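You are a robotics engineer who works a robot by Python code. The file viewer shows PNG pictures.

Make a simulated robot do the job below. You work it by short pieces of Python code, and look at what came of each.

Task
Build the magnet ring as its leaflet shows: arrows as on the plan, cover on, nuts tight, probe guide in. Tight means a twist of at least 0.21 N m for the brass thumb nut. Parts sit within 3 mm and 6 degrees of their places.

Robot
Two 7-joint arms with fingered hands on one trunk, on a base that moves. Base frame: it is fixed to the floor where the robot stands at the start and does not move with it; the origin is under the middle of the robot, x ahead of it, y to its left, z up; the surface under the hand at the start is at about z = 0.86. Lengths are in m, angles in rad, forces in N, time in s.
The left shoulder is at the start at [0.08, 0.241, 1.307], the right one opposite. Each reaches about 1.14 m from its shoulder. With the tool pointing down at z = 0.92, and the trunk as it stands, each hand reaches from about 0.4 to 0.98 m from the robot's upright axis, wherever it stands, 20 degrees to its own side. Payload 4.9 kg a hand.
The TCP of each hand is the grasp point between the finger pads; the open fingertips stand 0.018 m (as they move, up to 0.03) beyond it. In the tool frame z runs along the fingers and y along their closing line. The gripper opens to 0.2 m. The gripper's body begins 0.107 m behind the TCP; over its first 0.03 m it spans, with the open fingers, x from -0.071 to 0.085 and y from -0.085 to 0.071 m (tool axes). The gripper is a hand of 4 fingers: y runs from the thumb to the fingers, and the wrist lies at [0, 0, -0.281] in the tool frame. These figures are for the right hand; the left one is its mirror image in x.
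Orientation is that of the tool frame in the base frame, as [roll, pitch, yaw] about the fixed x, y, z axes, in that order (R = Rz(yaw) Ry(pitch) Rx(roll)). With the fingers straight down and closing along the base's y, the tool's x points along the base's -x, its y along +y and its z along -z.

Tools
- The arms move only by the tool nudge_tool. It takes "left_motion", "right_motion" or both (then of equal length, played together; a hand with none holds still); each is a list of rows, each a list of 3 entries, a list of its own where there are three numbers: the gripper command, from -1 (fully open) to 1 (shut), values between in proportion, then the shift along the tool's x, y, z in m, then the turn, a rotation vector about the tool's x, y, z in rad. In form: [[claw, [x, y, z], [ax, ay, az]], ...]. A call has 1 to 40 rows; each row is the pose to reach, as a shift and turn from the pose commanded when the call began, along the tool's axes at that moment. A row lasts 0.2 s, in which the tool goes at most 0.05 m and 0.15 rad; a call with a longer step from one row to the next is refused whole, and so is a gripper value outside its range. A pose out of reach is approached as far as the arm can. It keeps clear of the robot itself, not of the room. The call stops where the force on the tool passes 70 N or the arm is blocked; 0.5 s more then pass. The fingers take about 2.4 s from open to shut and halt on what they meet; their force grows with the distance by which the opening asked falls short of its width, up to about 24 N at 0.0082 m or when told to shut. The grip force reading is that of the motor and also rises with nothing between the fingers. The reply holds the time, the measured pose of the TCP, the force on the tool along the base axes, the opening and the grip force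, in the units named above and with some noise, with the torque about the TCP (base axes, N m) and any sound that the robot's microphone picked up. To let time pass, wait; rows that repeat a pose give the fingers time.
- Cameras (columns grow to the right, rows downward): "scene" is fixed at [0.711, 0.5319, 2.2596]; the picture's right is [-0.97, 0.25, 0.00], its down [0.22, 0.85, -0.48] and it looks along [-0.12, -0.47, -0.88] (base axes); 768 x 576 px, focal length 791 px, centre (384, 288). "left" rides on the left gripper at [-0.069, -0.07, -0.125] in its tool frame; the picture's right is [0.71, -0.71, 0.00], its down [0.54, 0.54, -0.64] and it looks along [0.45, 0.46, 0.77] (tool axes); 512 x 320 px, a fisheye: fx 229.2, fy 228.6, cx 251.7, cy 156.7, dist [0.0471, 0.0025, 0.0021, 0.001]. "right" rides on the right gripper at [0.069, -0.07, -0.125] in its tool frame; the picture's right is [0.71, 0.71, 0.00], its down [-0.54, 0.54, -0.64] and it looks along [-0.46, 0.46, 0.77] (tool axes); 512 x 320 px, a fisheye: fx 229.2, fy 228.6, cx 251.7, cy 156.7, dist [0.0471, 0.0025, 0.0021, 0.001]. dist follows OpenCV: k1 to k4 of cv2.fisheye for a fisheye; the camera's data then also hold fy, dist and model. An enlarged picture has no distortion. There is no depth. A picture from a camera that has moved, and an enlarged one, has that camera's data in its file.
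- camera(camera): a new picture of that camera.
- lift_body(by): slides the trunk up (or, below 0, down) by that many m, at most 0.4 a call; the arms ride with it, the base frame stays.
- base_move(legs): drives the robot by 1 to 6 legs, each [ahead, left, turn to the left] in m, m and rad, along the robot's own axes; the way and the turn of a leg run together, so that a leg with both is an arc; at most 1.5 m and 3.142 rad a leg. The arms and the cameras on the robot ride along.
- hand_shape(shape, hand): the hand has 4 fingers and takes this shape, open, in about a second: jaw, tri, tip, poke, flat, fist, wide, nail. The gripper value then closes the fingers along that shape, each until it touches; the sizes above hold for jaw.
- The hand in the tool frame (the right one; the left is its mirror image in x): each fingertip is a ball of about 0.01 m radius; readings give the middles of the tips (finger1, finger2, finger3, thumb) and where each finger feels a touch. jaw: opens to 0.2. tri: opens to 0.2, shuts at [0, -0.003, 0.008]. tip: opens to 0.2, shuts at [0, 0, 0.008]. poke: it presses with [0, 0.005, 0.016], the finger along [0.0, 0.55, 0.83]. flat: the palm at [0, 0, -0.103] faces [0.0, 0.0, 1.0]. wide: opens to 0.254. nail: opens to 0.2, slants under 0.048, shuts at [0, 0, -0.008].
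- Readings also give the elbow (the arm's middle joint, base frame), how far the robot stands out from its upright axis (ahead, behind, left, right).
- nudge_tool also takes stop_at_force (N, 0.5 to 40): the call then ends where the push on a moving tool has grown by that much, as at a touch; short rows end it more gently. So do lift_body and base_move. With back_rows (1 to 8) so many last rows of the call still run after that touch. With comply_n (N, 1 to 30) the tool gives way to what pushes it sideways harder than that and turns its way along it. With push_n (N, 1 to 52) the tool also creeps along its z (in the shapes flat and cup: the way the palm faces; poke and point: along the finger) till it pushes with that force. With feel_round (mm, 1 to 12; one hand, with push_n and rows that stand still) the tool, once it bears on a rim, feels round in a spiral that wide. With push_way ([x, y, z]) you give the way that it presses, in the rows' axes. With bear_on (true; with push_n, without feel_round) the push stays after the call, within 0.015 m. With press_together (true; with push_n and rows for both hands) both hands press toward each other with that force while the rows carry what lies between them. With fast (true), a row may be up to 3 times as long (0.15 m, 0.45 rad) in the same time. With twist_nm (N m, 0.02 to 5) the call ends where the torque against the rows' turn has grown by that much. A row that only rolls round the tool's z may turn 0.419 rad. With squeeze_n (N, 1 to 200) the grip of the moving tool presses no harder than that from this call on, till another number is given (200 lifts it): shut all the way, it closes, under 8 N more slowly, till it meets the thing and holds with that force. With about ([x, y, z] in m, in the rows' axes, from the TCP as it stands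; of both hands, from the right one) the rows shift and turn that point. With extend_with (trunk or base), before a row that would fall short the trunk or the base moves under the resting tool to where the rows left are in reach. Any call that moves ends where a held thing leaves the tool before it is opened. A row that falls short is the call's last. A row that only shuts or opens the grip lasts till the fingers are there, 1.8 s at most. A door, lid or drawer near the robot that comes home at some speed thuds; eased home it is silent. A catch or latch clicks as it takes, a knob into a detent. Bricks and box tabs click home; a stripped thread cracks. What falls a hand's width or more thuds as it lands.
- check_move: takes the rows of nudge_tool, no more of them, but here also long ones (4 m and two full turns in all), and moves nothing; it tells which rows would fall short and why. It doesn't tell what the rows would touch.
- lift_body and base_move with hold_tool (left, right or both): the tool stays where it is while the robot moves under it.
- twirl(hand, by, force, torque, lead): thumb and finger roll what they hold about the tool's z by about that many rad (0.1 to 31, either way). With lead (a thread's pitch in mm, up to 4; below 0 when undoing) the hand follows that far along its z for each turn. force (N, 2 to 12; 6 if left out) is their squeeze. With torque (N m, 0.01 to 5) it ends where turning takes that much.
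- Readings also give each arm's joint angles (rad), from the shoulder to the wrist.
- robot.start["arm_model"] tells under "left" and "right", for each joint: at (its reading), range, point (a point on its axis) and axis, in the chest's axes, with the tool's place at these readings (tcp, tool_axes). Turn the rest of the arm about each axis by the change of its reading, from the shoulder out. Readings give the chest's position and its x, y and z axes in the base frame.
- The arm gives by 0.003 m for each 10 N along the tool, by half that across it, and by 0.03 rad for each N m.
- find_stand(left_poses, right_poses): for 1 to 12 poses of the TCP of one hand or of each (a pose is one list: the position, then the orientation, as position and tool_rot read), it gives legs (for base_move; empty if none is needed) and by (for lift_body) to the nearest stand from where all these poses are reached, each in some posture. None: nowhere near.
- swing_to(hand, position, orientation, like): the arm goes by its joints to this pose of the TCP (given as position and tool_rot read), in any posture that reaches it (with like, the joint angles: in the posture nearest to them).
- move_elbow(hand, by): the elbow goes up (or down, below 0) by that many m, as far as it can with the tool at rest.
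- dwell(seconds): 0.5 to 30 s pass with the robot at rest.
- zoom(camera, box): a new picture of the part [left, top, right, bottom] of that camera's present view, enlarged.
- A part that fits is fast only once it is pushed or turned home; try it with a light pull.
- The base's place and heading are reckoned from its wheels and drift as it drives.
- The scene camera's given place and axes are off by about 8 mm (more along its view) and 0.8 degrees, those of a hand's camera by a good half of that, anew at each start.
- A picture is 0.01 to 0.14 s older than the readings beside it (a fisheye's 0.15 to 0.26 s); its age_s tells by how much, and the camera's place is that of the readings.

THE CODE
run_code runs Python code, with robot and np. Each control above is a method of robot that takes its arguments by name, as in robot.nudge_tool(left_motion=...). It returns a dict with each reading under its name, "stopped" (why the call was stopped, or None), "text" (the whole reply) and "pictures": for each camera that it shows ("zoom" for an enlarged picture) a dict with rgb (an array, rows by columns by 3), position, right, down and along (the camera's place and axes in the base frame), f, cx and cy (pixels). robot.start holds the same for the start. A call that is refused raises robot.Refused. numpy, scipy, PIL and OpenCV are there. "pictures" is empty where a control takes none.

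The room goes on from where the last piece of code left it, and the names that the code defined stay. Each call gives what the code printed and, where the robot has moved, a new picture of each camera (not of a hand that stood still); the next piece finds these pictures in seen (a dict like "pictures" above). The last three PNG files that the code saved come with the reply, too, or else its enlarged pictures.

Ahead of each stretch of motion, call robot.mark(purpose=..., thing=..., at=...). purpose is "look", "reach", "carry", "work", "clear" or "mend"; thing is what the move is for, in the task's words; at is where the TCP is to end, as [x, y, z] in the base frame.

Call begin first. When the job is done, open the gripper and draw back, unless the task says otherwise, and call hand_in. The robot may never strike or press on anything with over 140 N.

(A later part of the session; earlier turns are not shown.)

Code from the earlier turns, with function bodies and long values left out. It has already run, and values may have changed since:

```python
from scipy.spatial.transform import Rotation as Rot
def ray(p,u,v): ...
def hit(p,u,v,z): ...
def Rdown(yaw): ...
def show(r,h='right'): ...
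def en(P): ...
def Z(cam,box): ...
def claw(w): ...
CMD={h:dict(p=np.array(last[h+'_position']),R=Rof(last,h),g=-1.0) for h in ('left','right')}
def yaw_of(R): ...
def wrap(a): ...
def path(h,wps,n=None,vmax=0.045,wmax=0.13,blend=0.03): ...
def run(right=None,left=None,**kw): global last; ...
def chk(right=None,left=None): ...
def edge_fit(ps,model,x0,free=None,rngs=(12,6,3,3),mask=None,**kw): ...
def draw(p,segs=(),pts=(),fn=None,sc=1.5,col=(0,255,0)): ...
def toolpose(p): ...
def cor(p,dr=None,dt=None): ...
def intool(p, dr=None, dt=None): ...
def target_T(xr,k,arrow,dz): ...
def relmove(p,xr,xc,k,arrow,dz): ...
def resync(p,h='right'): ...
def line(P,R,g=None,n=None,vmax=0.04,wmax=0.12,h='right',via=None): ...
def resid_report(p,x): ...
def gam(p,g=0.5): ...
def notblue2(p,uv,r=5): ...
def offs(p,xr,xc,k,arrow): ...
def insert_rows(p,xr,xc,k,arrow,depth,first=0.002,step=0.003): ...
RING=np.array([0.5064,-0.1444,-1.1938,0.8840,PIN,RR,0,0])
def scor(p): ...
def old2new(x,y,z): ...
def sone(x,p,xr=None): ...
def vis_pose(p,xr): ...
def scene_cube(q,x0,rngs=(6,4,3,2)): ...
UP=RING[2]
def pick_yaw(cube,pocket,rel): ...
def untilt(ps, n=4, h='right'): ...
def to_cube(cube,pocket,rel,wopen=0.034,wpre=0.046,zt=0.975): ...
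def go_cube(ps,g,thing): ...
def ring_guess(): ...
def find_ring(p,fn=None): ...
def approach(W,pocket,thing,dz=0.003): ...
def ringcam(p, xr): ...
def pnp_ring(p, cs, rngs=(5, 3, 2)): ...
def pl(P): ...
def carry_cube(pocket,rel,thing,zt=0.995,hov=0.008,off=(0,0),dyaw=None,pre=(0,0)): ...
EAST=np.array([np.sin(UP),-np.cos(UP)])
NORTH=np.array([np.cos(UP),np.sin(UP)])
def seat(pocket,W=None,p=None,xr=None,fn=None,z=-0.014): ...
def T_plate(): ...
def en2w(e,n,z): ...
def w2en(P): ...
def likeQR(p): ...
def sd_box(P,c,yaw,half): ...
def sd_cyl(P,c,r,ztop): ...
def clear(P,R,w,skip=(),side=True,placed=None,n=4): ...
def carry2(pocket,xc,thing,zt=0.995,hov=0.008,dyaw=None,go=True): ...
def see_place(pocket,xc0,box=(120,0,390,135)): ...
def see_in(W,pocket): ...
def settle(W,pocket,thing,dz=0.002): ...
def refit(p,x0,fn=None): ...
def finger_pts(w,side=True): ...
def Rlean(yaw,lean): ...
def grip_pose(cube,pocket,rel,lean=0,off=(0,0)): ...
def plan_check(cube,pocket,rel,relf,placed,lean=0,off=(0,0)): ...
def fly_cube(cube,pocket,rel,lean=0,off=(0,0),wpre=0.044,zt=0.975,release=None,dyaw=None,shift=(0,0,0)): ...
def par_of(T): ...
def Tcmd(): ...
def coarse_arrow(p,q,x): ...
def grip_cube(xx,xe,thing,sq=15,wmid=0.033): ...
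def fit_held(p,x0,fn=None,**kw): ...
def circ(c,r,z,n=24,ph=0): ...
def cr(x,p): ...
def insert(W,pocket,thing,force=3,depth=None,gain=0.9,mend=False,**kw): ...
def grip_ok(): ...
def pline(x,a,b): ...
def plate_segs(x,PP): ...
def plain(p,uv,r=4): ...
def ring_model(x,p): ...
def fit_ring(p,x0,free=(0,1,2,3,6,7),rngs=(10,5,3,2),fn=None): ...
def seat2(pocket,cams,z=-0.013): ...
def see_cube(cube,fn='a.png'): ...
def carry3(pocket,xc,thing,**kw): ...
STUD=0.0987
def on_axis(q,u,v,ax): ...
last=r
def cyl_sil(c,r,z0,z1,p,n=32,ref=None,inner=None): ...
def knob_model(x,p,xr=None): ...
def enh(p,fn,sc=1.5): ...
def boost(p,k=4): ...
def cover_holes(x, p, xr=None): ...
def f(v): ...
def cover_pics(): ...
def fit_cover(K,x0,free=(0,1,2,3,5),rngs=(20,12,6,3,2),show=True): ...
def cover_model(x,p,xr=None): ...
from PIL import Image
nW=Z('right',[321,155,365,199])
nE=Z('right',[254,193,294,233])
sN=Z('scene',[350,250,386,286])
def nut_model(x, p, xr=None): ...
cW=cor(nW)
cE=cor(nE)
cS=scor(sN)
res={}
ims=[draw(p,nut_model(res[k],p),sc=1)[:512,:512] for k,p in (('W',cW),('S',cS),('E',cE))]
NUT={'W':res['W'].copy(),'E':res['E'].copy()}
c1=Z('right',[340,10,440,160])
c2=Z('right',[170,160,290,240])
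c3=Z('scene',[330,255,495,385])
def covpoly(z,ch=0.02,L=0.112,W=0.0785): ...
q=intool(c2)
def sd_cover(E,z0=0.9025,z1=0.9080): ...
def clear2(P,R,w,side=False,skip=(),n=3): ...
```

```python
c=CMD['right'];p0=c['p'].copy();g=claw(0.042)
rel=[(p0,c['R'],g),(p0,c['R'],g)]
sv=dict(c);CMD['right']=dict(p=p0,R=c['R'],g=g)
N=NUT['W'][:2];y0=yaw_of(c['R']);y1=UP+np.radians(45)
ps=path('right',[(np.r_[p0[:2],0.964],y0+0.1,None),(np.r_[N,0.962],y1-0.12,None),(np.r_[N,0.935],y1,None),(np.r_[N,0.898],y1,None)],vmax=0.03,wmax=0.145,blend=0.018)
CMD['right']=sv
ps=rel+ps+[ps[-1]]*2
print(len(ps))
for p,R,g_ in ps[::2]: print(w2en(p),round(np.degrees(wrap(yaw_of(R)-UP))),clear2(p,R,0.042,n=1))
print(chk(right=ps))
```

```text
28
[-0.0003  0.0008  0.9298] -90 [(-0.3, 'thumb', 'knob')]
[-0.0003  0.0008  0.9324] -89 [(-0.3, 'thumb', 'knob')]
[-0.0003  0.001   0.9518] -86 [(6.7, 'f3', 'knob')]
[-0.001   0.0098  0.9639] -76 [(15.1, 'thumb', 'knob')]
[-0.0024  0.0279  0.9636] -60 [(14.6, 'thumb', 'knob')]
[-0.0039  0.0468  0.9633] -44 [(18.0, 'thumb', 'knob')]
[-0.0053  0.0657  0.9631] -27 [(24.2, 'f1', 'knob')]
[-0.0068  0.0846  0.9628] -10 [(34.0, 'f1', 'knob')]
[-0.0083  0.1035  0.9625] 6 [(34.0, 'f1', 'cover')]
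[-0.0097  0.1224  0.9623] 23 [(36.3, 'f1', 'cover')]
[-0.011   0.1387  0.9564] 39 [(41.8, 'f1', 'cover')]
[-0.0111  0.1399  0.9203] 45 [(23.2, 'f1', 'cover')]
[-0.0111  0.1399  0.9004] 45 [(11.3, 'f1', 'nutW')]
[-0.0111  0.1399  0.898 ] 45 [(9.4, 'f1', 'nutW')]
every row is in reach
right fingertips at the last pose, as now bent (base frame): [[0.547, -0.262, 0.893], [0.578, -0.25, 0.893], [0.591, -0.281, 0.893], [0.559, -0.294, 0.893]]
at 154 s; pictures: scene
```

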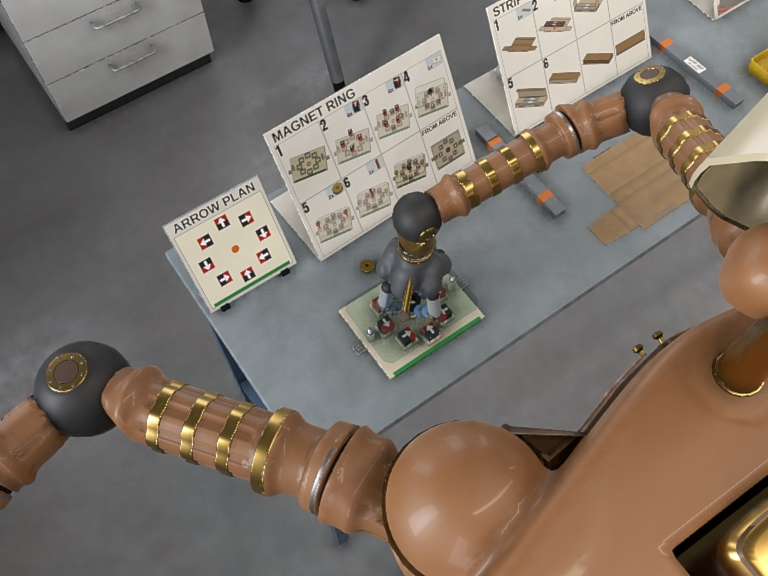

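```python
c=CMD['right'];p0=c['p'].copy();g=claw(0.052)
robot.mark(purpose='clear',thing='cover',at=[float(p0[0]),float(p0[1]),0.964])
r=run(right=[(p0,c['R'],g)]*2);print(r['right_width'],r['right_fingertips'],r.get('right_touch'),r['right_force'])
if not r.get('right_touch') or all(t is None for t in r['right_touch']):
    ps=path('right',[(np.r_[p0[:2],0.964],y0+0.1,g),(np.r_[N,0.962],y1-0.12,claw(0.042)),(np.r_[N,0.935],y1,None),(np.r_[N,0.898],y1,None)],vmax=0.03,wmax=0.145,blend=0.018)
    robot.mark(purpose='reach',thing='brass thumb nut',at=[float(N[0]),float(N[1]),0.881])
    r=run(right=ps+[ps[-1]]*2);show(r);print(r.get('right_touch'))
    h1=Z('right',[215,75,305,165]);Image.fromarray(h1['rgb']).save('/tmp/a.png')
```

```text
0.0509 [[0.035, 0.0002, 0.0079], [0.0, 0.035, 0.0078], [-0.0348, -0.0004, 0.0084], [-0.0001, -0.0354, 0.0084]] None [0.7, 0.2, -1.1]
t 160.8 stopped None
  position [0.5691, -0.2711, 0.8985]
  tool_rot [3.139, 0.01, 2.729]
  force [-0.2, -1.1, -0.5]
  moment [-0.01, -0.01, 0.01]
  width 0.0418
  grip_force 0.0
  fingertips [[0.031, -0.0001, 0.0085], [-0.0003, 0.031, 0.0079], [-0.0322, -0.0004, 0.0074], [0.0008, -0.0308, 0.0081]]
  joint angles [0.344, 1.386, -1.993, 1.449, 1.417, -1.121, -1.192]
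None
at 161 s; pictures: scene, right, a.png
```

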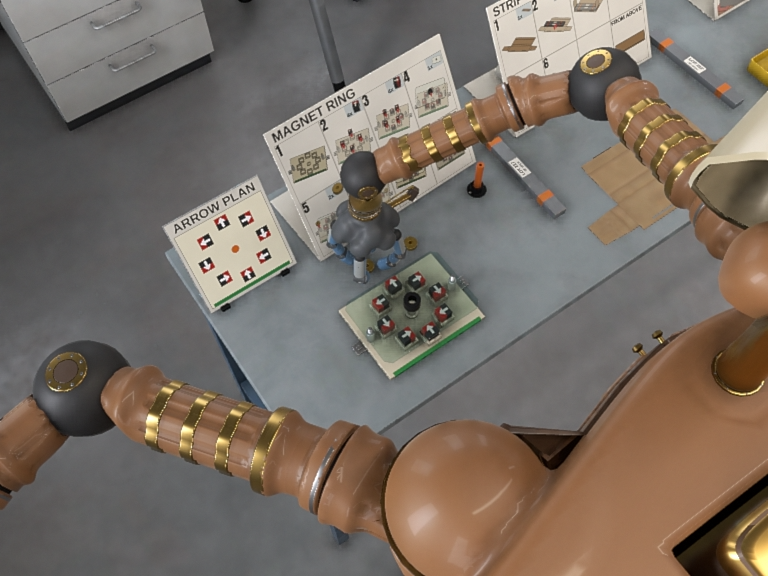

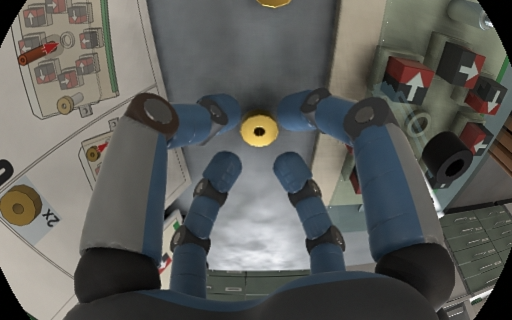

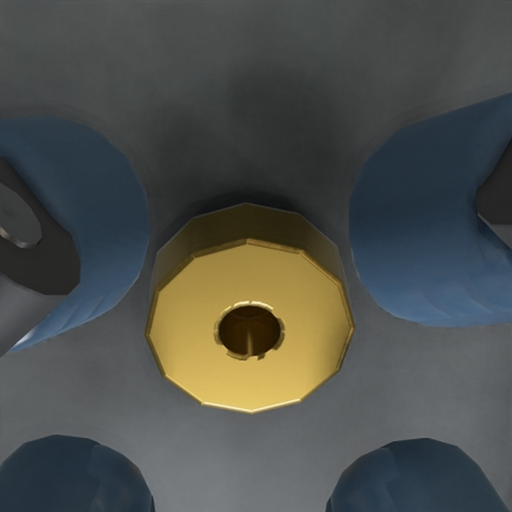

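```python
def fit_nut(q,u,v,z,tilt=False,size=False,phs=None):
    c0=hit(q,u,v,z);best=None
    for ph in (np.arange(0,np.pi/6,np.pi/24) if phs is None else phs):
        x0=np.r_[c0,ph,0.0151,0.0098,0.00428,0,0]
        x,e,n=edge_fit([q],nut_model,x0,free=[0,1,2,3]+([7,8] if tilt else [])+([4] if size else []),rngs=(10,6,3))
        if best is None or e<best[1]: best=(x,e,n)
    return best
q=intool(h1);x,e,n=fit_nut(q,250,331,-0.0245);print(x[:3]*1000,np.degrees(x[3]),e,n)
print(hit(q,250,331,-0.0245)*1000,w2en(hit(cor(h1),250,331,0.874)),toolpose(h1)[0],CMD['right']['p'])
draw(q,nut_model(x,q),fn='/tmp/a.png');
hc=Z('right',[290,60,400,230]);Image.fromarray(draw(cor(hc),covpoly(0.9075,0.014),sc=1.3)).save('/tmp/b.png')
```

```text
[  0.1067   2.4477 -24.5465] 17.498404715125726 0.5180861403297563 177
[  0.1513   2.6126 -24.5   ] [-0.0136  0.1373  0.874 ] [ 0.5682 -0.2693  0.8983] [ 0.5682 -0.2704  0.898 ]
at 161 s; pictures: a.png, b.png
```

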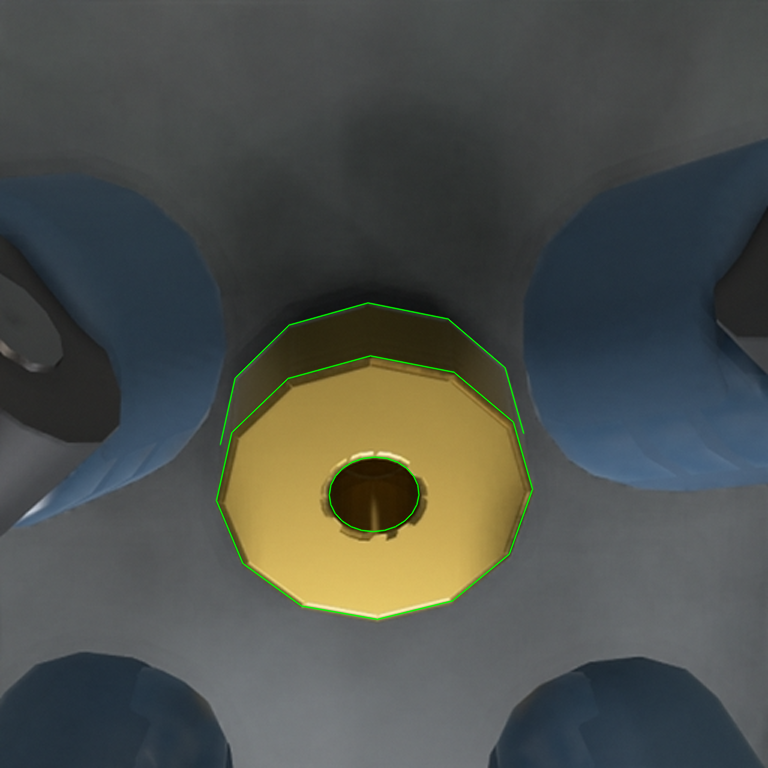

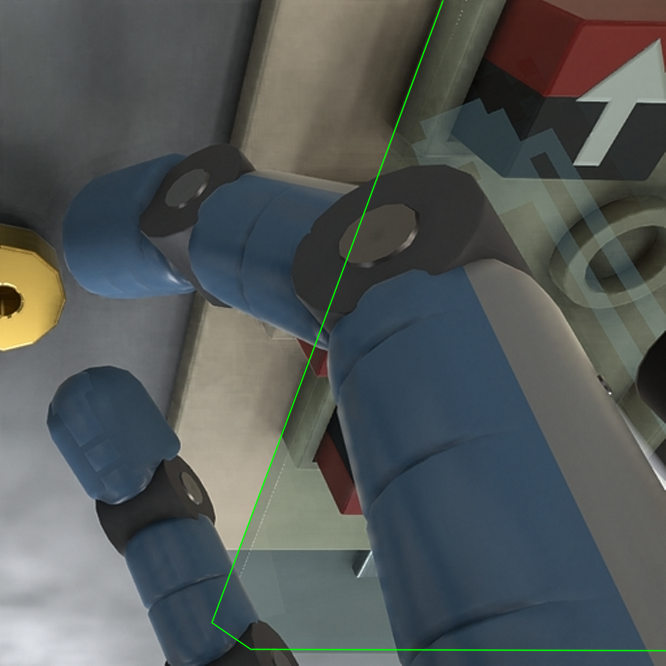

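```python
def h2w(v,R=None):
    R=CMD['right']['R'] if R is None else R
    return (R@Rdown(0).T)@np.r_[v[0],v[1],0]
c=CMD['right'];p0=c['p'].copy();d=h2w([0.0001,0.0019])
ps=[(np.r_[(p0+d*s)[:2],z],c['R'],c['g']) for s,z in ((0.6,0.8955),(1,0.8915),(1,0.8875),(1,0.8845),(1,0.8825),(1,0.881),(1,0.8795),(1,0.8782))]
r=run(right=ps,stop_at_force=3);show(r);print(r.get('right_touch'))
h2=Z('right',[215,85,305,175]);Image.fromarray(h2['rgb']).save('/tmp/a.png')
```

```text
t 163.2 stopped stopped in row 8 (right hand): the force on the tool changed by as much as was asked; the commanded pose now lies on the row's line, as far along as the tool got
  position [0.5699, -0.2698, 0.8798]
  tool_rot [3.14, 0.008, 2.729]
  force [0.4, 0.1, 0.9]
  moment [0.04, 0.0, 0.0]
  width 0.042
  grip_force 0.1
  fingertips [[0.031, -0.0001, 0.0085], [-0.0003, 0.031, 0.0079], [-0.0322, -0.0004, 0.0074], [0.0008, -0.0308, 0.0081]]
  joint angles [0.335, 1.356, -2.0, 1.421, 1.4, -1.108, -1.199]
None
at 163 s; pictures: scene, right, a.png
```

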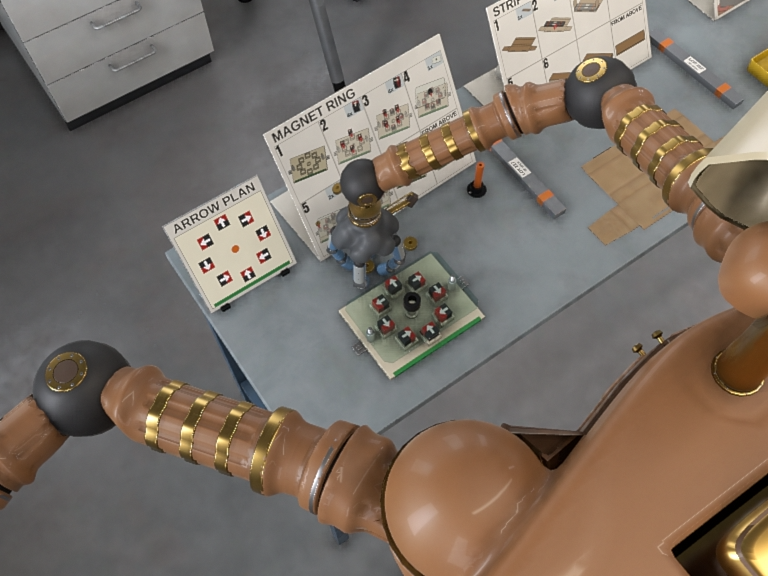

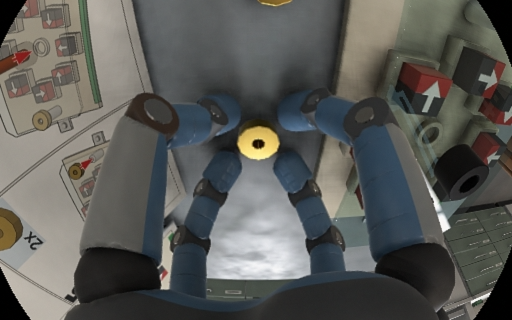

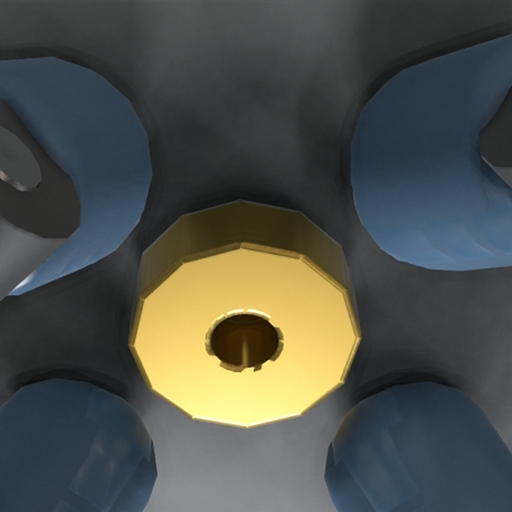

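```python
q=intool(h2);x,e,n=fit_nut(q,245,341,-0.007);print(x[:3]*1000,np.degrees(x[3]),e,n)
c=CMD['right'];p0=c['p'].copy()
if np.hypot(*x[:2])<0.002:
    robot.mark(purpose='reach',thing='brass thumb nut',at=[float(v) for v in p0])
    r=run(right=[(p0,c['R'],g) for g in (claw(0.030),1.0,1.0)],squeeze_n=10,push_n=3);show(r);print(r.get('right_touch'))
    h3=Z('right',[215,85,305,175]);q=intool(h3);x,e,n=fit_nut(q,245,341,-0.007,tilt=True);print(x*1000,np.degrees(x[3]),e,n);draw(q,nut_model(x,q),fn='/tmp/a.png')
```

```text
[-0.5886  0.0154 -5.8613] -12.495219815231607 0.3658896413146744 193
t 164.9 stopped None
  position [0.5706, -0.2692, 0.8777]
  tool_rot [3.14, 0.008, 2.729]
  force [-1.2, 0.3, 1.8]
  moment [0.0, 0.04, 0.01]
  width 0.032
  grip_force 10.2
  fingertips [[0.0227, -0.0008, 0.0067], [0.0011, 0.0218, 0.0058], [-0.0207, -0.0002, 0.0055], [0.0001, -0.0212, 0.0055]]
  joint angles [0.332, 1.353, -2.0, 1.417, 1.396, -1.108, -1.199]
[[0.0154, -0.0014, 0.0054], [0.0032, 0.0149, 0.0057], [-0.014, 0.0018, 0.0065], [-0.0001, -0.0159, 0.0078]]
[ -0.4229   1.06    -4.3255 393.7562  15.1      9.8      4.28     5.0636
  12.86  ] 22.56056960530048 0.3927682274495238 141
at 165 s; pictures: scene, right, a.png
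```

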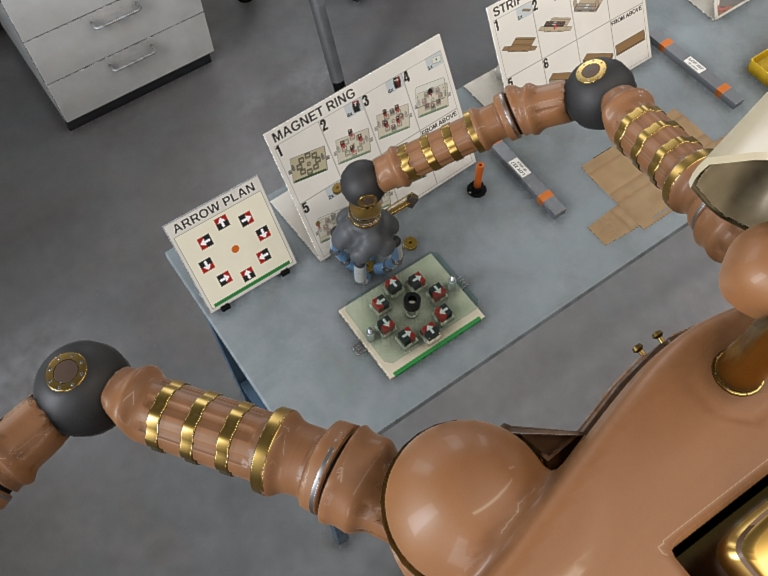

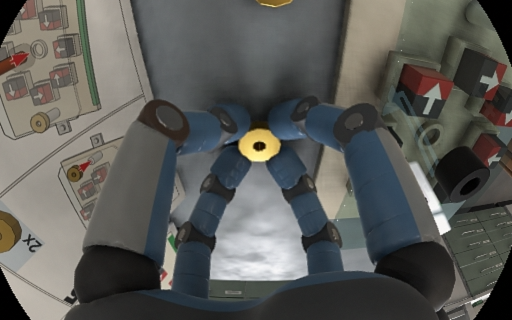

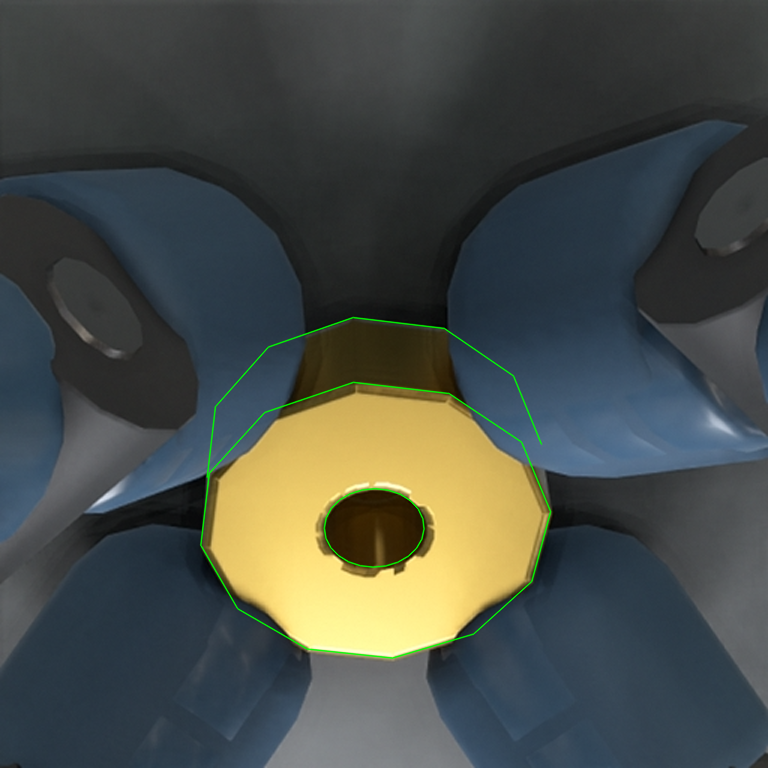

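```python
c=CMD['right'];p0=np.r_[toolpose(h3)[0][:2]*0+c['p'][:2],c['p'][2]]
S_W=en2w(-STUD,0,0.945)
robot.mark(purpose='carry',thing='brass thumb nut',at=[float(S_W[0]),float(S_W[1]),0.935])
r=run(right=[(p0+[0,0,dz],c['R'],1.0) for dz in (0.004,0.011,0.019,0.026)]);show(r);print(r.get('right_touch'))
h4=Z('right',[215,85,305,175]);q=intool(h4);x,e,n=fit_nut(q,250,351,-0.0045,tilt=True);print(x*1000,np.degrees(x[3]),e,n);draw(q,nut_model(x,q),fn='/tmp/a.png');print(r['text'][-420:])
```

```text
t 166.2 stopped None
  position [0.5704, -0.269, 0.9034]
  tool_rot [3.14, 0.01, 2.729]
  force [0.2, -0.8, 0.0]
  moment [0.04, -0.04, 0.0]
  width 0.032
  grip_force 10.8
  fingertips [[0.0227, -0.0008, 0.0067], [0.0011, 0.0218, 0.0058], [-0.0207, -0.0002, 0.0055], [0.0001, -0.0212, 0.0055]]
  joint angles [0.349, 1.381, -1.976, 1.459, 1.407, -1.14, -1.187]
[[0.0169, -0.0022, 0.0059], [0.0035, 0.0147, 0.0061], [-0.014, 0.0018, 0.0057], [-0.001, -0.0154, 0.007]]
[  1.6621   3.8243  -8.1125 387.1435  15.1      9.8      4.28   -10.6955
  -9.933 ] 22.181691058803644 0.4276229729053069 117
s: [0.349, 1.381, -1.976, 1.459, 1.407, -1.14, -1.187]
right_elbow: [0.1916, -0.2103, 1.3654]
right joints allow a turn about the tool's z of: [4.712, -1.745]
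trunk travel left (down, up): [-0.479, 0.361]
robot x, y, heading: [0.3445, 0.3836, -1.211]
stands out: [0.762, 0.3, 1.009, 0.438]
chest position: [0.3507, 0.3789, 1.4603]
chest axes: [[0.351, -0.9364, -0.0047], [0.9364, 0.351, -0.0021], [0.0036, -0.0036, 1.0]]
at 166 s; pictures: scene, right, a.png
```

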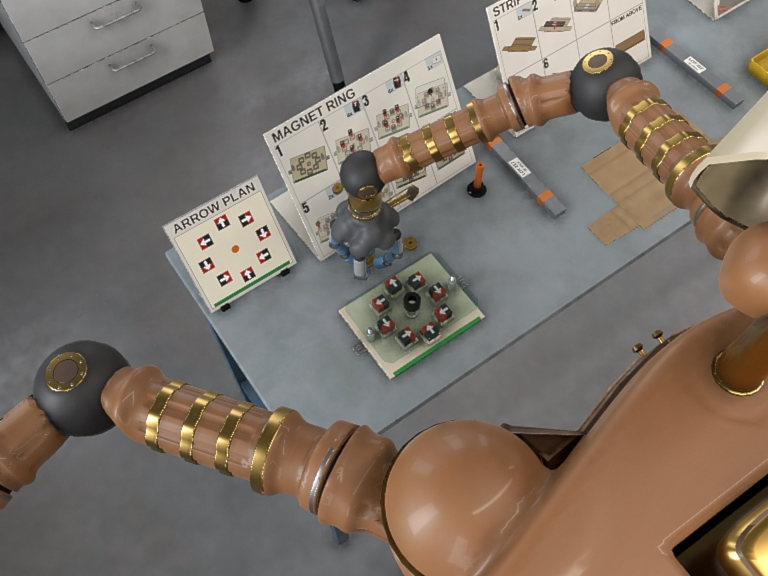

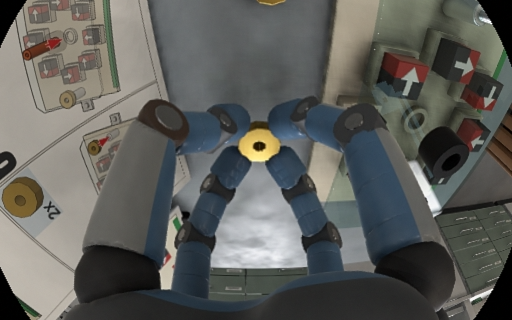

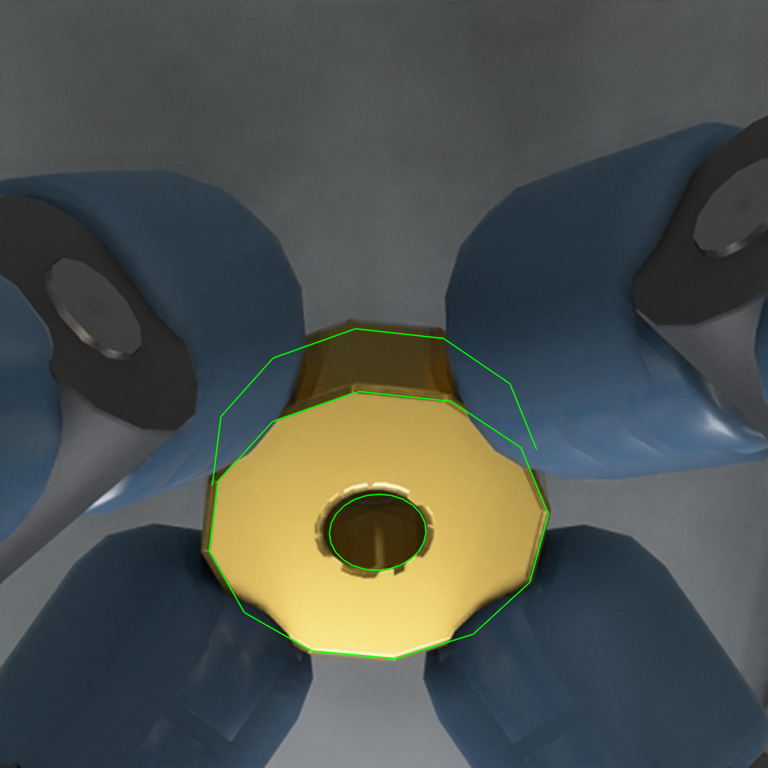

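```python
xn=np.array([-0.0004,0.0009,-0.0042])
c=CMD['right'];p0=c['p'].copy();y0=yaw_of(c['R']);y1=UP+np.radians(135)
T=S_W-h2w(xn,Rdown(y1));T[2]=0.944
ps=path('right',[(np.r_[p0[:2]+0.008*np.array(NORTH)[:2]*0,0.950],y0+0.12,1.0),(np.r_[T[:2],0.952],y1,1.0),(T,y1,1.0)],vmax=0.03,wmax=0.14,blend=0.015)
for p,R,g_ in ps[::2]: print(w2en(p),round(np.degrees(wrap(yaw_of(R)-UP))),clear2(p,R,0.028,n=1,skip=('nutW',)))
t=chk(right=ps);print(t)
if 'every row is in reach' in t:
    r=run(right=ps+[ps[-1]]*3);show(r);print(r.get('right_touch'));print(r['text'][-400:-300])
    h5=Z('right',[215,70,305,175]);Image.fromarray(h5['rgb']).save('/tmp/a.png')
```

```text
[-0.0137  0.1397  0.9071] 46 [(19.8, 'f2', 'cover')]
[-0.0137  0.1397  0.9342] 50 [(33.6, 'f2', 'cover')]
[-0.0238  0.1234  0.9502] 62 [(30.2, 'f2', 'cover')]
[-0.0396  0.0977  0.9506] 77 [(23.1, 'f2', 'cover')]
[-0.0554  0.0721  0.951 ] 92 [(22.5, 'f1', 'cover')]
[-0.0712  0.0464  0.9513] 108 [(22.8, 'f1', 'cover')]
[-0.087   0.0208  0.9517] 123 [(11.3, 'f3', 'stud-1')]
[-0.0977  0.0034  0.9504] 133 [(14.1, 'f3', 'stud-1')]
[-0.0996  0.0004  0.944 ] 135 [(11.6, 'f1', 'stud-1')]
every row is in reach
right fingertips at the last pose, as now bent (base frame): [[0.589, -0.129, 0.937], [0.577, -0.1, 0.937], [0.606, -0.089, 0.937], [0.618, -0.117, 0.937]]
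t 170.3 stopped None
  position [0.5989, -0.1072, 0.9454]
  tool_rot [-3.134, 0.004, -1.98]
  force [-1.4, -0.5, -0.7]
  moment [0.01, 0.02, 0.01]
  width 0.0314
  grip_force 9.6
  fingertips [[0.0221, -0.0002, 0.0056], [0.0002, 0.0225, 0.0065], [-0.0201, -0.0012, 0.007], [0.0001, -0.0221, 0.0071]]
  joint angles [0.243, 1.504, -2.047, 1.808, 1.37, -1.117, -2.313]
[[0.0151, -0.0023, 0.0061], [0.0023, 0.0136, 0.0061], [-0.0134, 0.0011, 0.0071], [-0.0008, -0.0146, 0.0078]]
.047, 1.808, 1.37, -1.117, -2.313]
right_elbow: [0.2372, -0.2154, 1.4116]
right joints allow a turn
at 170 s; pictures: scene, right, a.png
```

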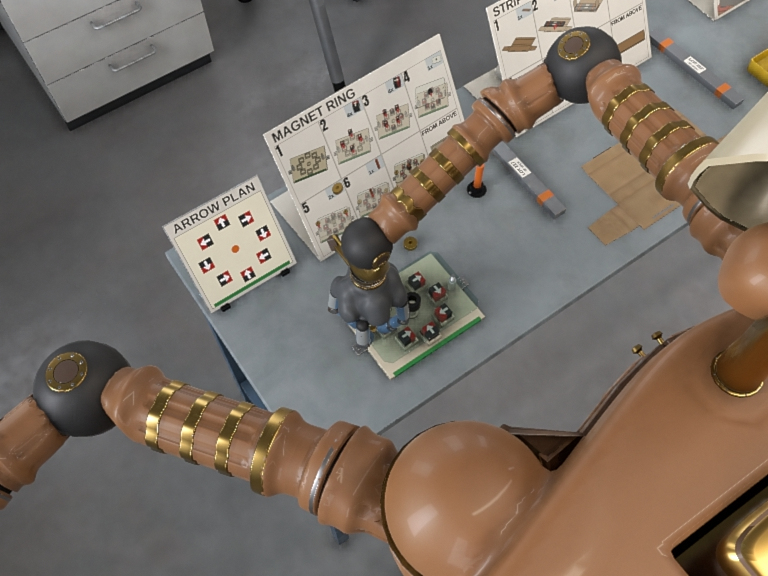

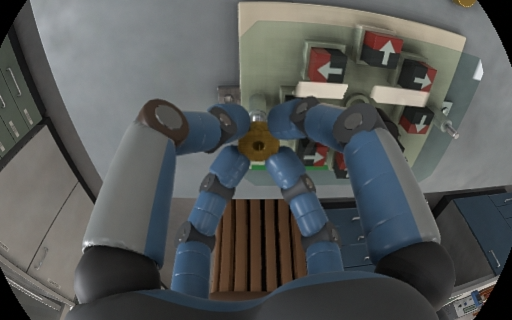

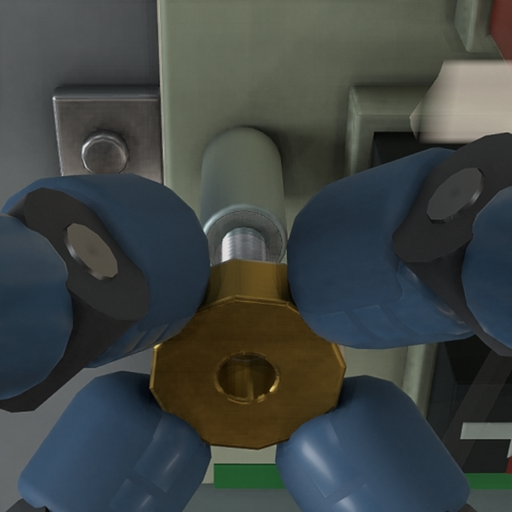

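```python
h5a=Z('right',[234,88,280,134]);h5b=Z('right',[230,117,288,175]);h5c=Z('right',[425,100,475,150])
Image.fromarray(np.hstack([h5a['rgb'],h5b['rgb'],h5c['rgb']])).save('/tmp/a.png')
print(toolpose(h5a))
```

```text
(array([ 0.5967, -0.1065,  0.9443]), array([[-0.3994, -0.9168,  0.0064],
       [-0.9168,  0.3994,  0.0006],
       [-0.0031, -0.0056, -1.    ]]))
at 170 s; pictures: a.png
```

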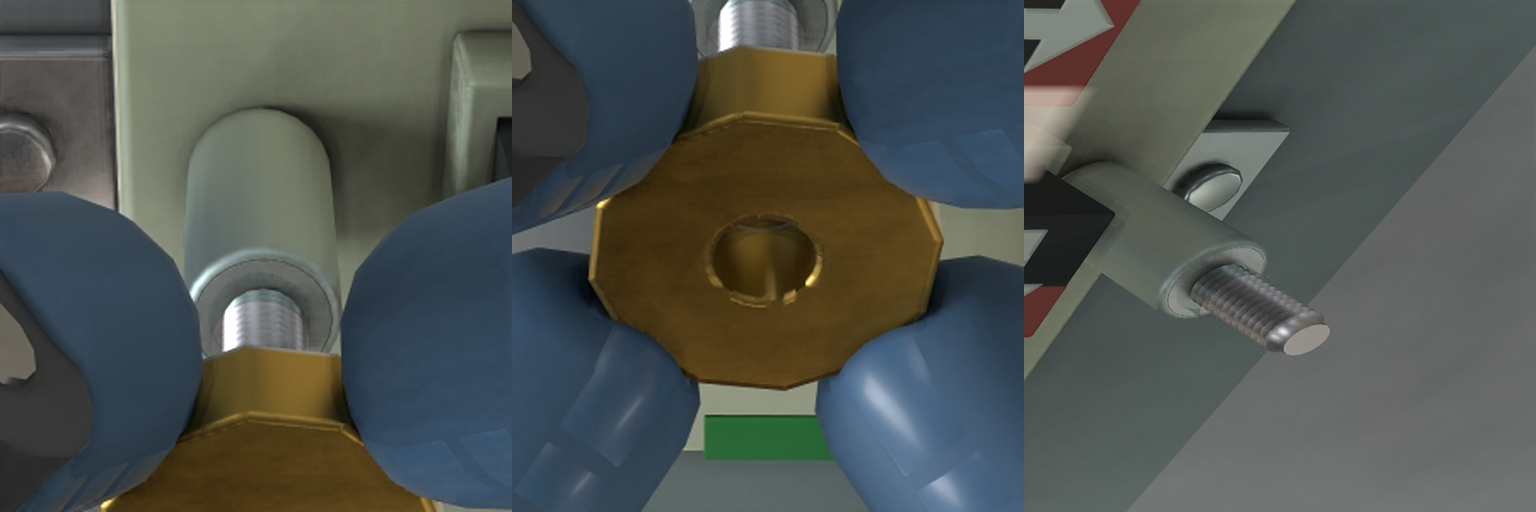

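```python
qa,qb,qc=intool(h5a),intool(h5b),intool(h5c)
Rh=toolpose(h5a)[1]@Rdown(0).T;up=Rh.T@[0,0,1];print('world up in hand',up)
def hitp(q,u,v,z,up):
    d=ray(q,u,v);return q['position']+d*((z-q['position']@up)/(d@up))
for z in (-0.039,-0.040,-0.041,-0.042,-0.043):
    A=hitp(qa,263,319,z,up);B=hitp(qc,189,281,z,up);print(z,A*1000,B*1000,np.linalg.norm(A-B),'top',(A+up*0.018)*1000)
x,e,n=edge_fit([qb],nut_model,np.r_[-0.0004,0.001,-0.0043,0.39,0.0151,0.0098,0.00428,0,0],free=[0,1,2,3,7,8],rngs=(5,3,2));print(x*1000,e,n)
print(hit(qb,251,260,-0.0043)*1000,hit(qb,251,260,x[2])*1000)
im=draw(qb,nut_model(x,qb),sc=1.5)
def spacer_model(x,p,xr=None):
    xr=x if xr is None else xr
    S=list(circ(x,0.0078,x[2],24))+list(circ(x,0.004,x[2],16))
    v=p['position'][:2]-xr[:2];a0=np.arctan2(v[1],v[0]);t=np.linspace(a0-1.3,a0+1.3,11);P=np.c_[x[0]+0.0078*np.cos(t),x[1]+0.0078*np.sin(t),np.full(11,x[2]-0.0328)]
    return np.array(S+list(zip(P[:-1],P[1:])))
A=hitp(qa,263,319,-0.0412,up)
Image.fromarray(np.hstack([im,draw(qa,spacer_model(A,qa),sc=1.5)])).save('/tmp/a.png')
```

```text
world up in hand [ 0.0031 -0.0056  1.    ]
-0.039 [ -2.033   -0.9785 -39.0001] [-139.7356  136.1611  -37.8056] 0.19434689258419008 top [ -1.9779  -1.08   -21.0005]
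-0.04 [ -1.6341  -0.5367 -39.9988] [-140.1862  137.4489  -38.797 ] 0.19554580559042567 top [ -1.579   -0.6382 -21.9992]
-0.041 [ -1.2351  -0.0949 -40.9976] [-140.6367  138.7367  -39.7884] 0.19674471859666118 top [ -1.18    -0.1963 -22.998 ]
-0.042 [ -0.8362   0.3469 -41.9963] [-141.0873  140.0246  -40.7798] 0.19794363160289669 top [ -0.7811   0.2455 -23.9967]
-0.043 [ -0.4373   0.7888 -42.9951] [-141.5378  141.3124  -41.7712] 0.19914254460913222 top [ -0.3822   0.6873 -24.9955]
[ -0.1722   0.6922  -4.2194 402.5684  15.1      9.8      4.28    -4.9494
   3.423 ] 0.23509720103915477 175
[ 0.0355  0.6988 -4.3   ] [-0.0068  0.6523 -4.2194]
at 170 s; pictures: a.png
```

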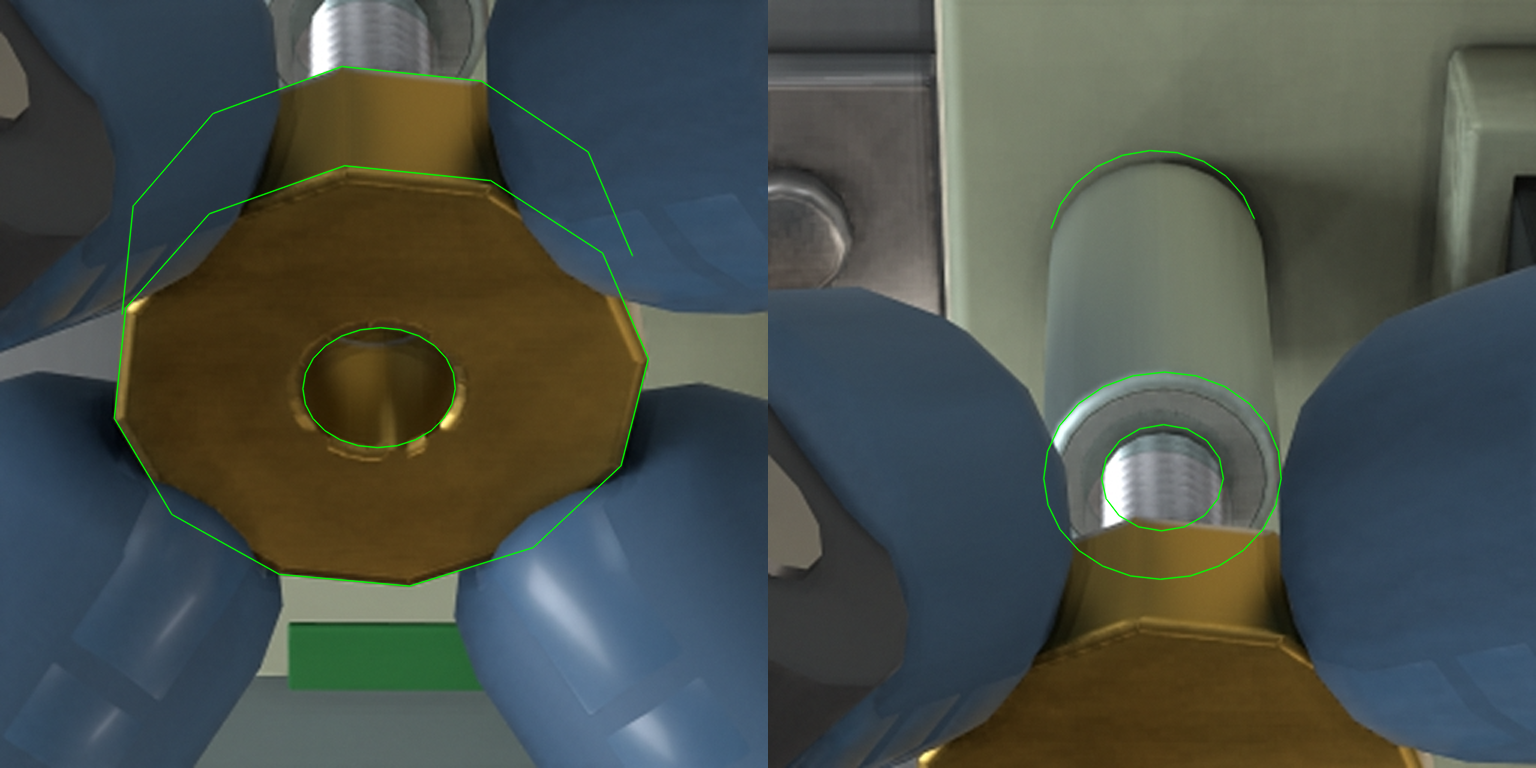

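```python
xn=np.array([-0.0001,0.0007,-0.0042])
c=CMD['right'];p0=c['p'].copy();d=h2w([-0.0005,-0.0003])
ps=[(np.r_[(p0+d)[:2],z],c['R'],1.0) for z in (0.9415,0.939,0.9368,0.935,0.9335,0.932,0.9305,0.929,0.9275)]
r=run(right=ps,stop_at_force=2.5);show(r);print(r.get('right_touch'));print(r['text'][:300])
def stud_pics():
    return dict(a=Z('right',[234,96,280,142]),b=Z('right',[230,117,288,175]))
K6=stud_pics();Image.fromarray(np.hstack([K6['a']['rgb'],K6['b']['rgb']])).save('/tmp/a.png');print(toolpose(K6['a'])[0])
```

```text
t 172.4 stopped stopped in row 8 (right hand): the force on the tool changed by as much as was asked; the commanded pose now lies on the row's line, as far along as the tool got
  position [0.5981, -0.1085, 0.9311]
  tool_rot [-3.136, 0.005, -1.98]
  force [-0.3, 3.3, -1.1]
  moment [0.09, 0.04, -0.02]
  width 0.0312
  grip_force 9.9
  fingertips [[0.0221, -0.0002, 0.0056], [0.0002, 0.0225, 0.0065], [-0.0217, 0.0003, 0.0075], [0.0, -0.0218, 0.006]]
  joint angles [0.237, 1.484, -2.058, 1.787, 1.358, -1.108, -2.321]
[[0.0149, -0.0018, 0.005], [0.0021, 0.0146, 0.0057], [-0.0149, 0.0013, 0.0068], [-0.0028, -0.0149, 0.0056]]
t: 172.4
left_position: [1.2747, 0.4146, 1.1297]
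left_tool_rot: [-3.138, -0.006, -1.856]
left_force: [-0.3, 0.6, -0.1]
left_moment: [0.02, -0.03, -0.01]
left_width: 0.1998
left_grip_force: 0.1
left_shape: jaw
left_fingertips: [[-0.1099, 0.0003, 0.0077], [0.0001, 0.1102, 0.0076], [0.11, 0.0007, 0.007
[ 0.5977 -0.1062  0.9313]
at 172 s; pictures: scene, right, a.png
```

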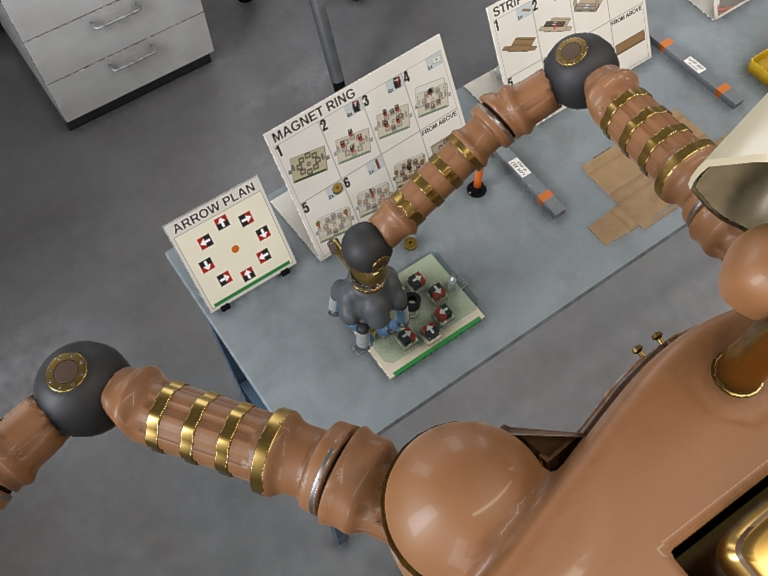

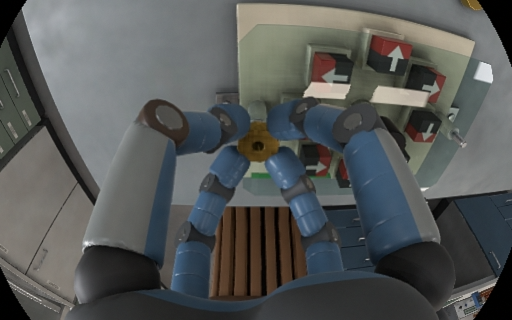

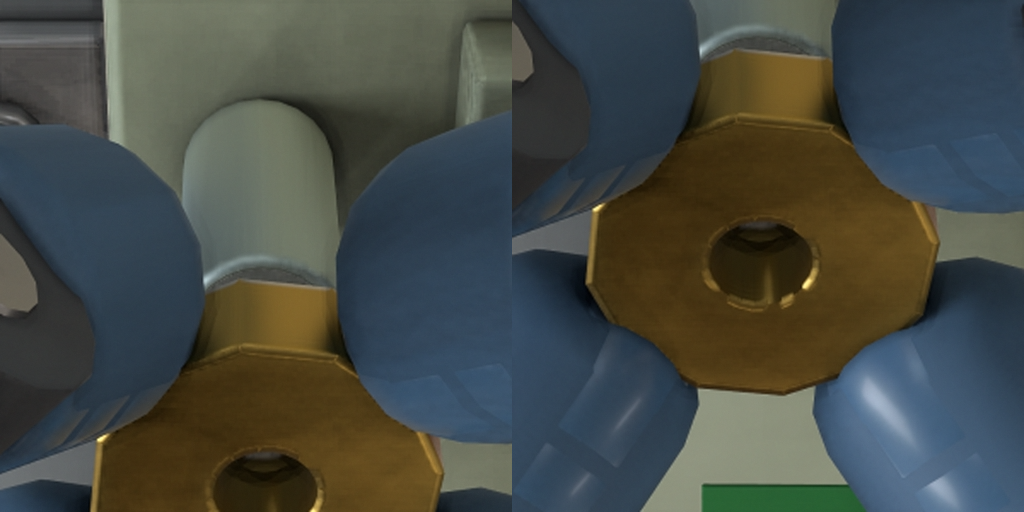

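```python
c=CMD['right'];p0=c['p'].copy()
robot.mark(purpose='work',thing='brass thumb nut',at=[float(S_W[0]),float(S_W[1]),0.922])
r=run(right=[(p0+[0,0.0006,0],c['R'],1.0)]*5,push_n=3,comply_n=2);show(r);print(r.get('right_touch'));print(r['text'][-700:])
K7=stud_pics();Image.fromarray(np.hstack([K7['a']['rgb'],K7['b']['rgb']])).save('/tmp/a.png');print(toolpose(K7['a'])[0])
```

```text
t 173.5 stopped None
  position [0.5981, -0.1084, 0.9309]
  tool_rot [-3.136, 0.004, -1.98]
  force [-0.4, 2.8, 3.8]
  moment [0.04, 0.02, -0.06]
  width 0.0306
  grip_force 9.7
  fingertips [[0.0221, -0.0002, 0.0056], [0.0002, 0.0225, 0.0065], [-0.0217, 0.0003, 0.0075], [0.0, -0.0218, 0.006]]
  joint angles [0.237, 1.484, -2.058, 1.787, 1.354, -1.108, -2.318]
[[0.0152, -0.0022, 0.007], [0.0017, 0.0138, 0.0052], [-0.0149, 0.0024, 0.0067], [-0.0018, -0.0155, 0.0063]]
 9.7
right_shape: jaw
right_fingertips: [[0.0221, -0.0002, 0.0056], [0.0002, 0.0225, 0.0065], [-0.0217, 0.0003, 0.0075], [0.0, -0.0218, 0.006]]
right_touch: [[0.0152, -0.0022, 0.007], [0.0017, 0.0138, 0.0052], [-0.0149, 0.0024, 0.0067], [-0.0018, -0.0155, 0.0063]]
right_joint angles: [0.237, 1.484, -2.058, 1.787, 1.354, -1.108, -2.318]
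right_elbow: [0.238, -0.2143, 1.4035]
right joints allow a turn about the tool's z of: [5.934, -0.698]
trunk travel left (down, up): [-0.478, 0.362]
robot x, y, heading: [0.3445, 0.3836, -1.209]
stands out: [0.676, 0.3, 1.009, 0.381]
chest position: [0.3513, 0.3786, 1.4595]
chest axes: [[0.351, -0.9364, -0.0042], [0.9364, 0.351, -0.0027], [0.004, -0.003, 1.0]]
[ 0.5976 -0.1061  0.9311]
at 174 s; pictures: scene, a.png
```

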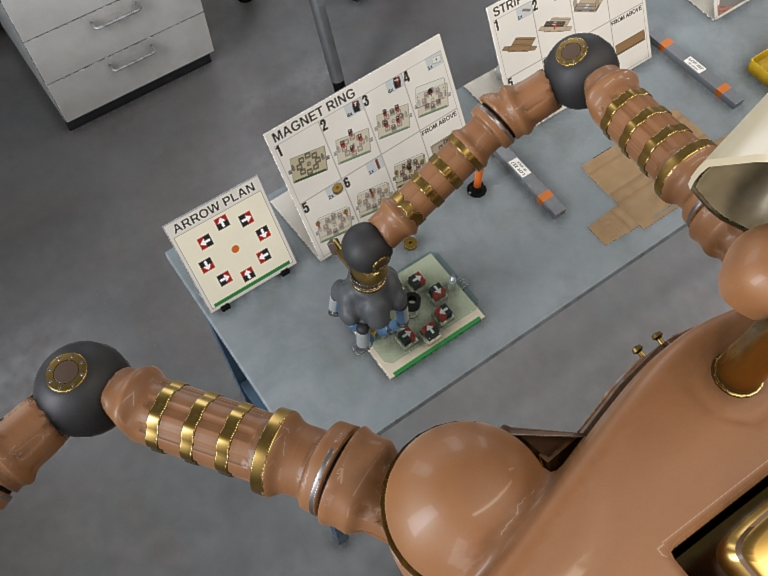

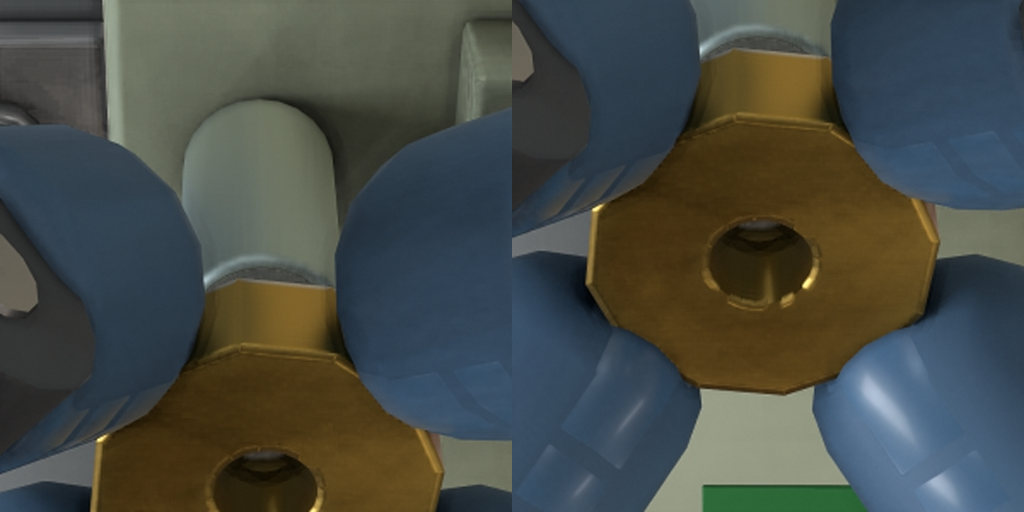

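```python
def roll_rows(A,g=1.0,vmax=0.38,n=None):
    n=n or int(np.ceil(abs(A)/vmax/0.85))
    t=np.linspace(0,1,1001);v=np.minimum(1,np.minimum(t,1-t)/0.15);f=np.cumsum(v);f=(f-f[0])/(f[-1]-f[0])
    a=A*np.interp(np.arange(1,n+1)/n,t,f)
    return [[g,[0,0,0],[0,0,float(v)]] for v in a]
def after_roll(r,g=1.0):
    global last;last=r
    Rm=Rot.from_euler('xyz',r['right_tool_rot']).as_matrix()
    CMD['right']=dict(p=np.array(r['right_position']),R=Rdown(yaw_of(Rm)),g=g)
rows=roll_rows(5.75)
try:
    r=robot.nudge_tool(right_motion=rows,push_n=2,comply_n=3,twist_nm=0.25,about=[0.0003,0.0007,0.0])
except robot.Refused as e:
    print('refused',e);r=None
if r:
    after_roll(r);show(r);print(r.get('right_touch'));print(r['text'][-460:]);print([k for k in r if 'sound' in k or 'heard' in k])
    K8=stud_pics();Image.fromarray(np.hstack([K8['a']['rgb'],K8['b']['rgb']])).save('/tmp/a.png');print(toolpose(K8['a']))
```

```text
t 179.1 stopped None
  position [0.5993, -0.1072, 0.9296]
  tool_rot [-3.134, -0.002, -1.446]
  force [-0.8, -2.9, -0.1]
  moment [0.0, 0.04, 0.04]
  width 0.0299
  grip_force 10.3
  fingertips [[0.0221, -0.0002, 0.0056], [0.0002, 0.0225, 0.0065], [-0.021, 0.0001, 0.0073], [0.0002, -0.0208, 0.0074]]
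  joint angles [0.265, 0.534, -1.138, 1.784, 0.524, -1.962, 2.841]
[[0.0153, -0.0017, 0.0064], [0.0008, 0.014, 0.0063], [-0.0142, 0.0003, 0.007], [-0.0014, -0.0144, 0.0071]]
4, -0.0144, 0.0071]]
right_joint angles: [0.265, 0.534, -1.138, 1.784, 0.524, -1.962, 2.841]
right_elbow: [0.2067, -0.0122, 1.0825]
right joints allow a turn about the tool's z of: [0.175, -6.283]
trunk travel left (down, up): [-0.478, 0.362]
robot x, y, heading: [0.3445, 0.3836, -1.211]
stands out: [0.657, 0.3, 1.009, 0.342]
chest position: [0.3505, 0.3786, 1.4595]
chest axes: [[0.3509, -0.9364, -0.0039], [0.9364, 0.3509, -0.0025], [0.0037, -0.0028, 1.0]]
[]
(array([ 0.5981, -0.1075,  0.9302]), array([[ 0.125 , -0.9921,  0.007 ],
       [-0.9921, -0.125 , -0.0022],
       [ 0.0031, -0.0067, -1.    ]]))
at 179 s; pictures: scene, right, a.png
```

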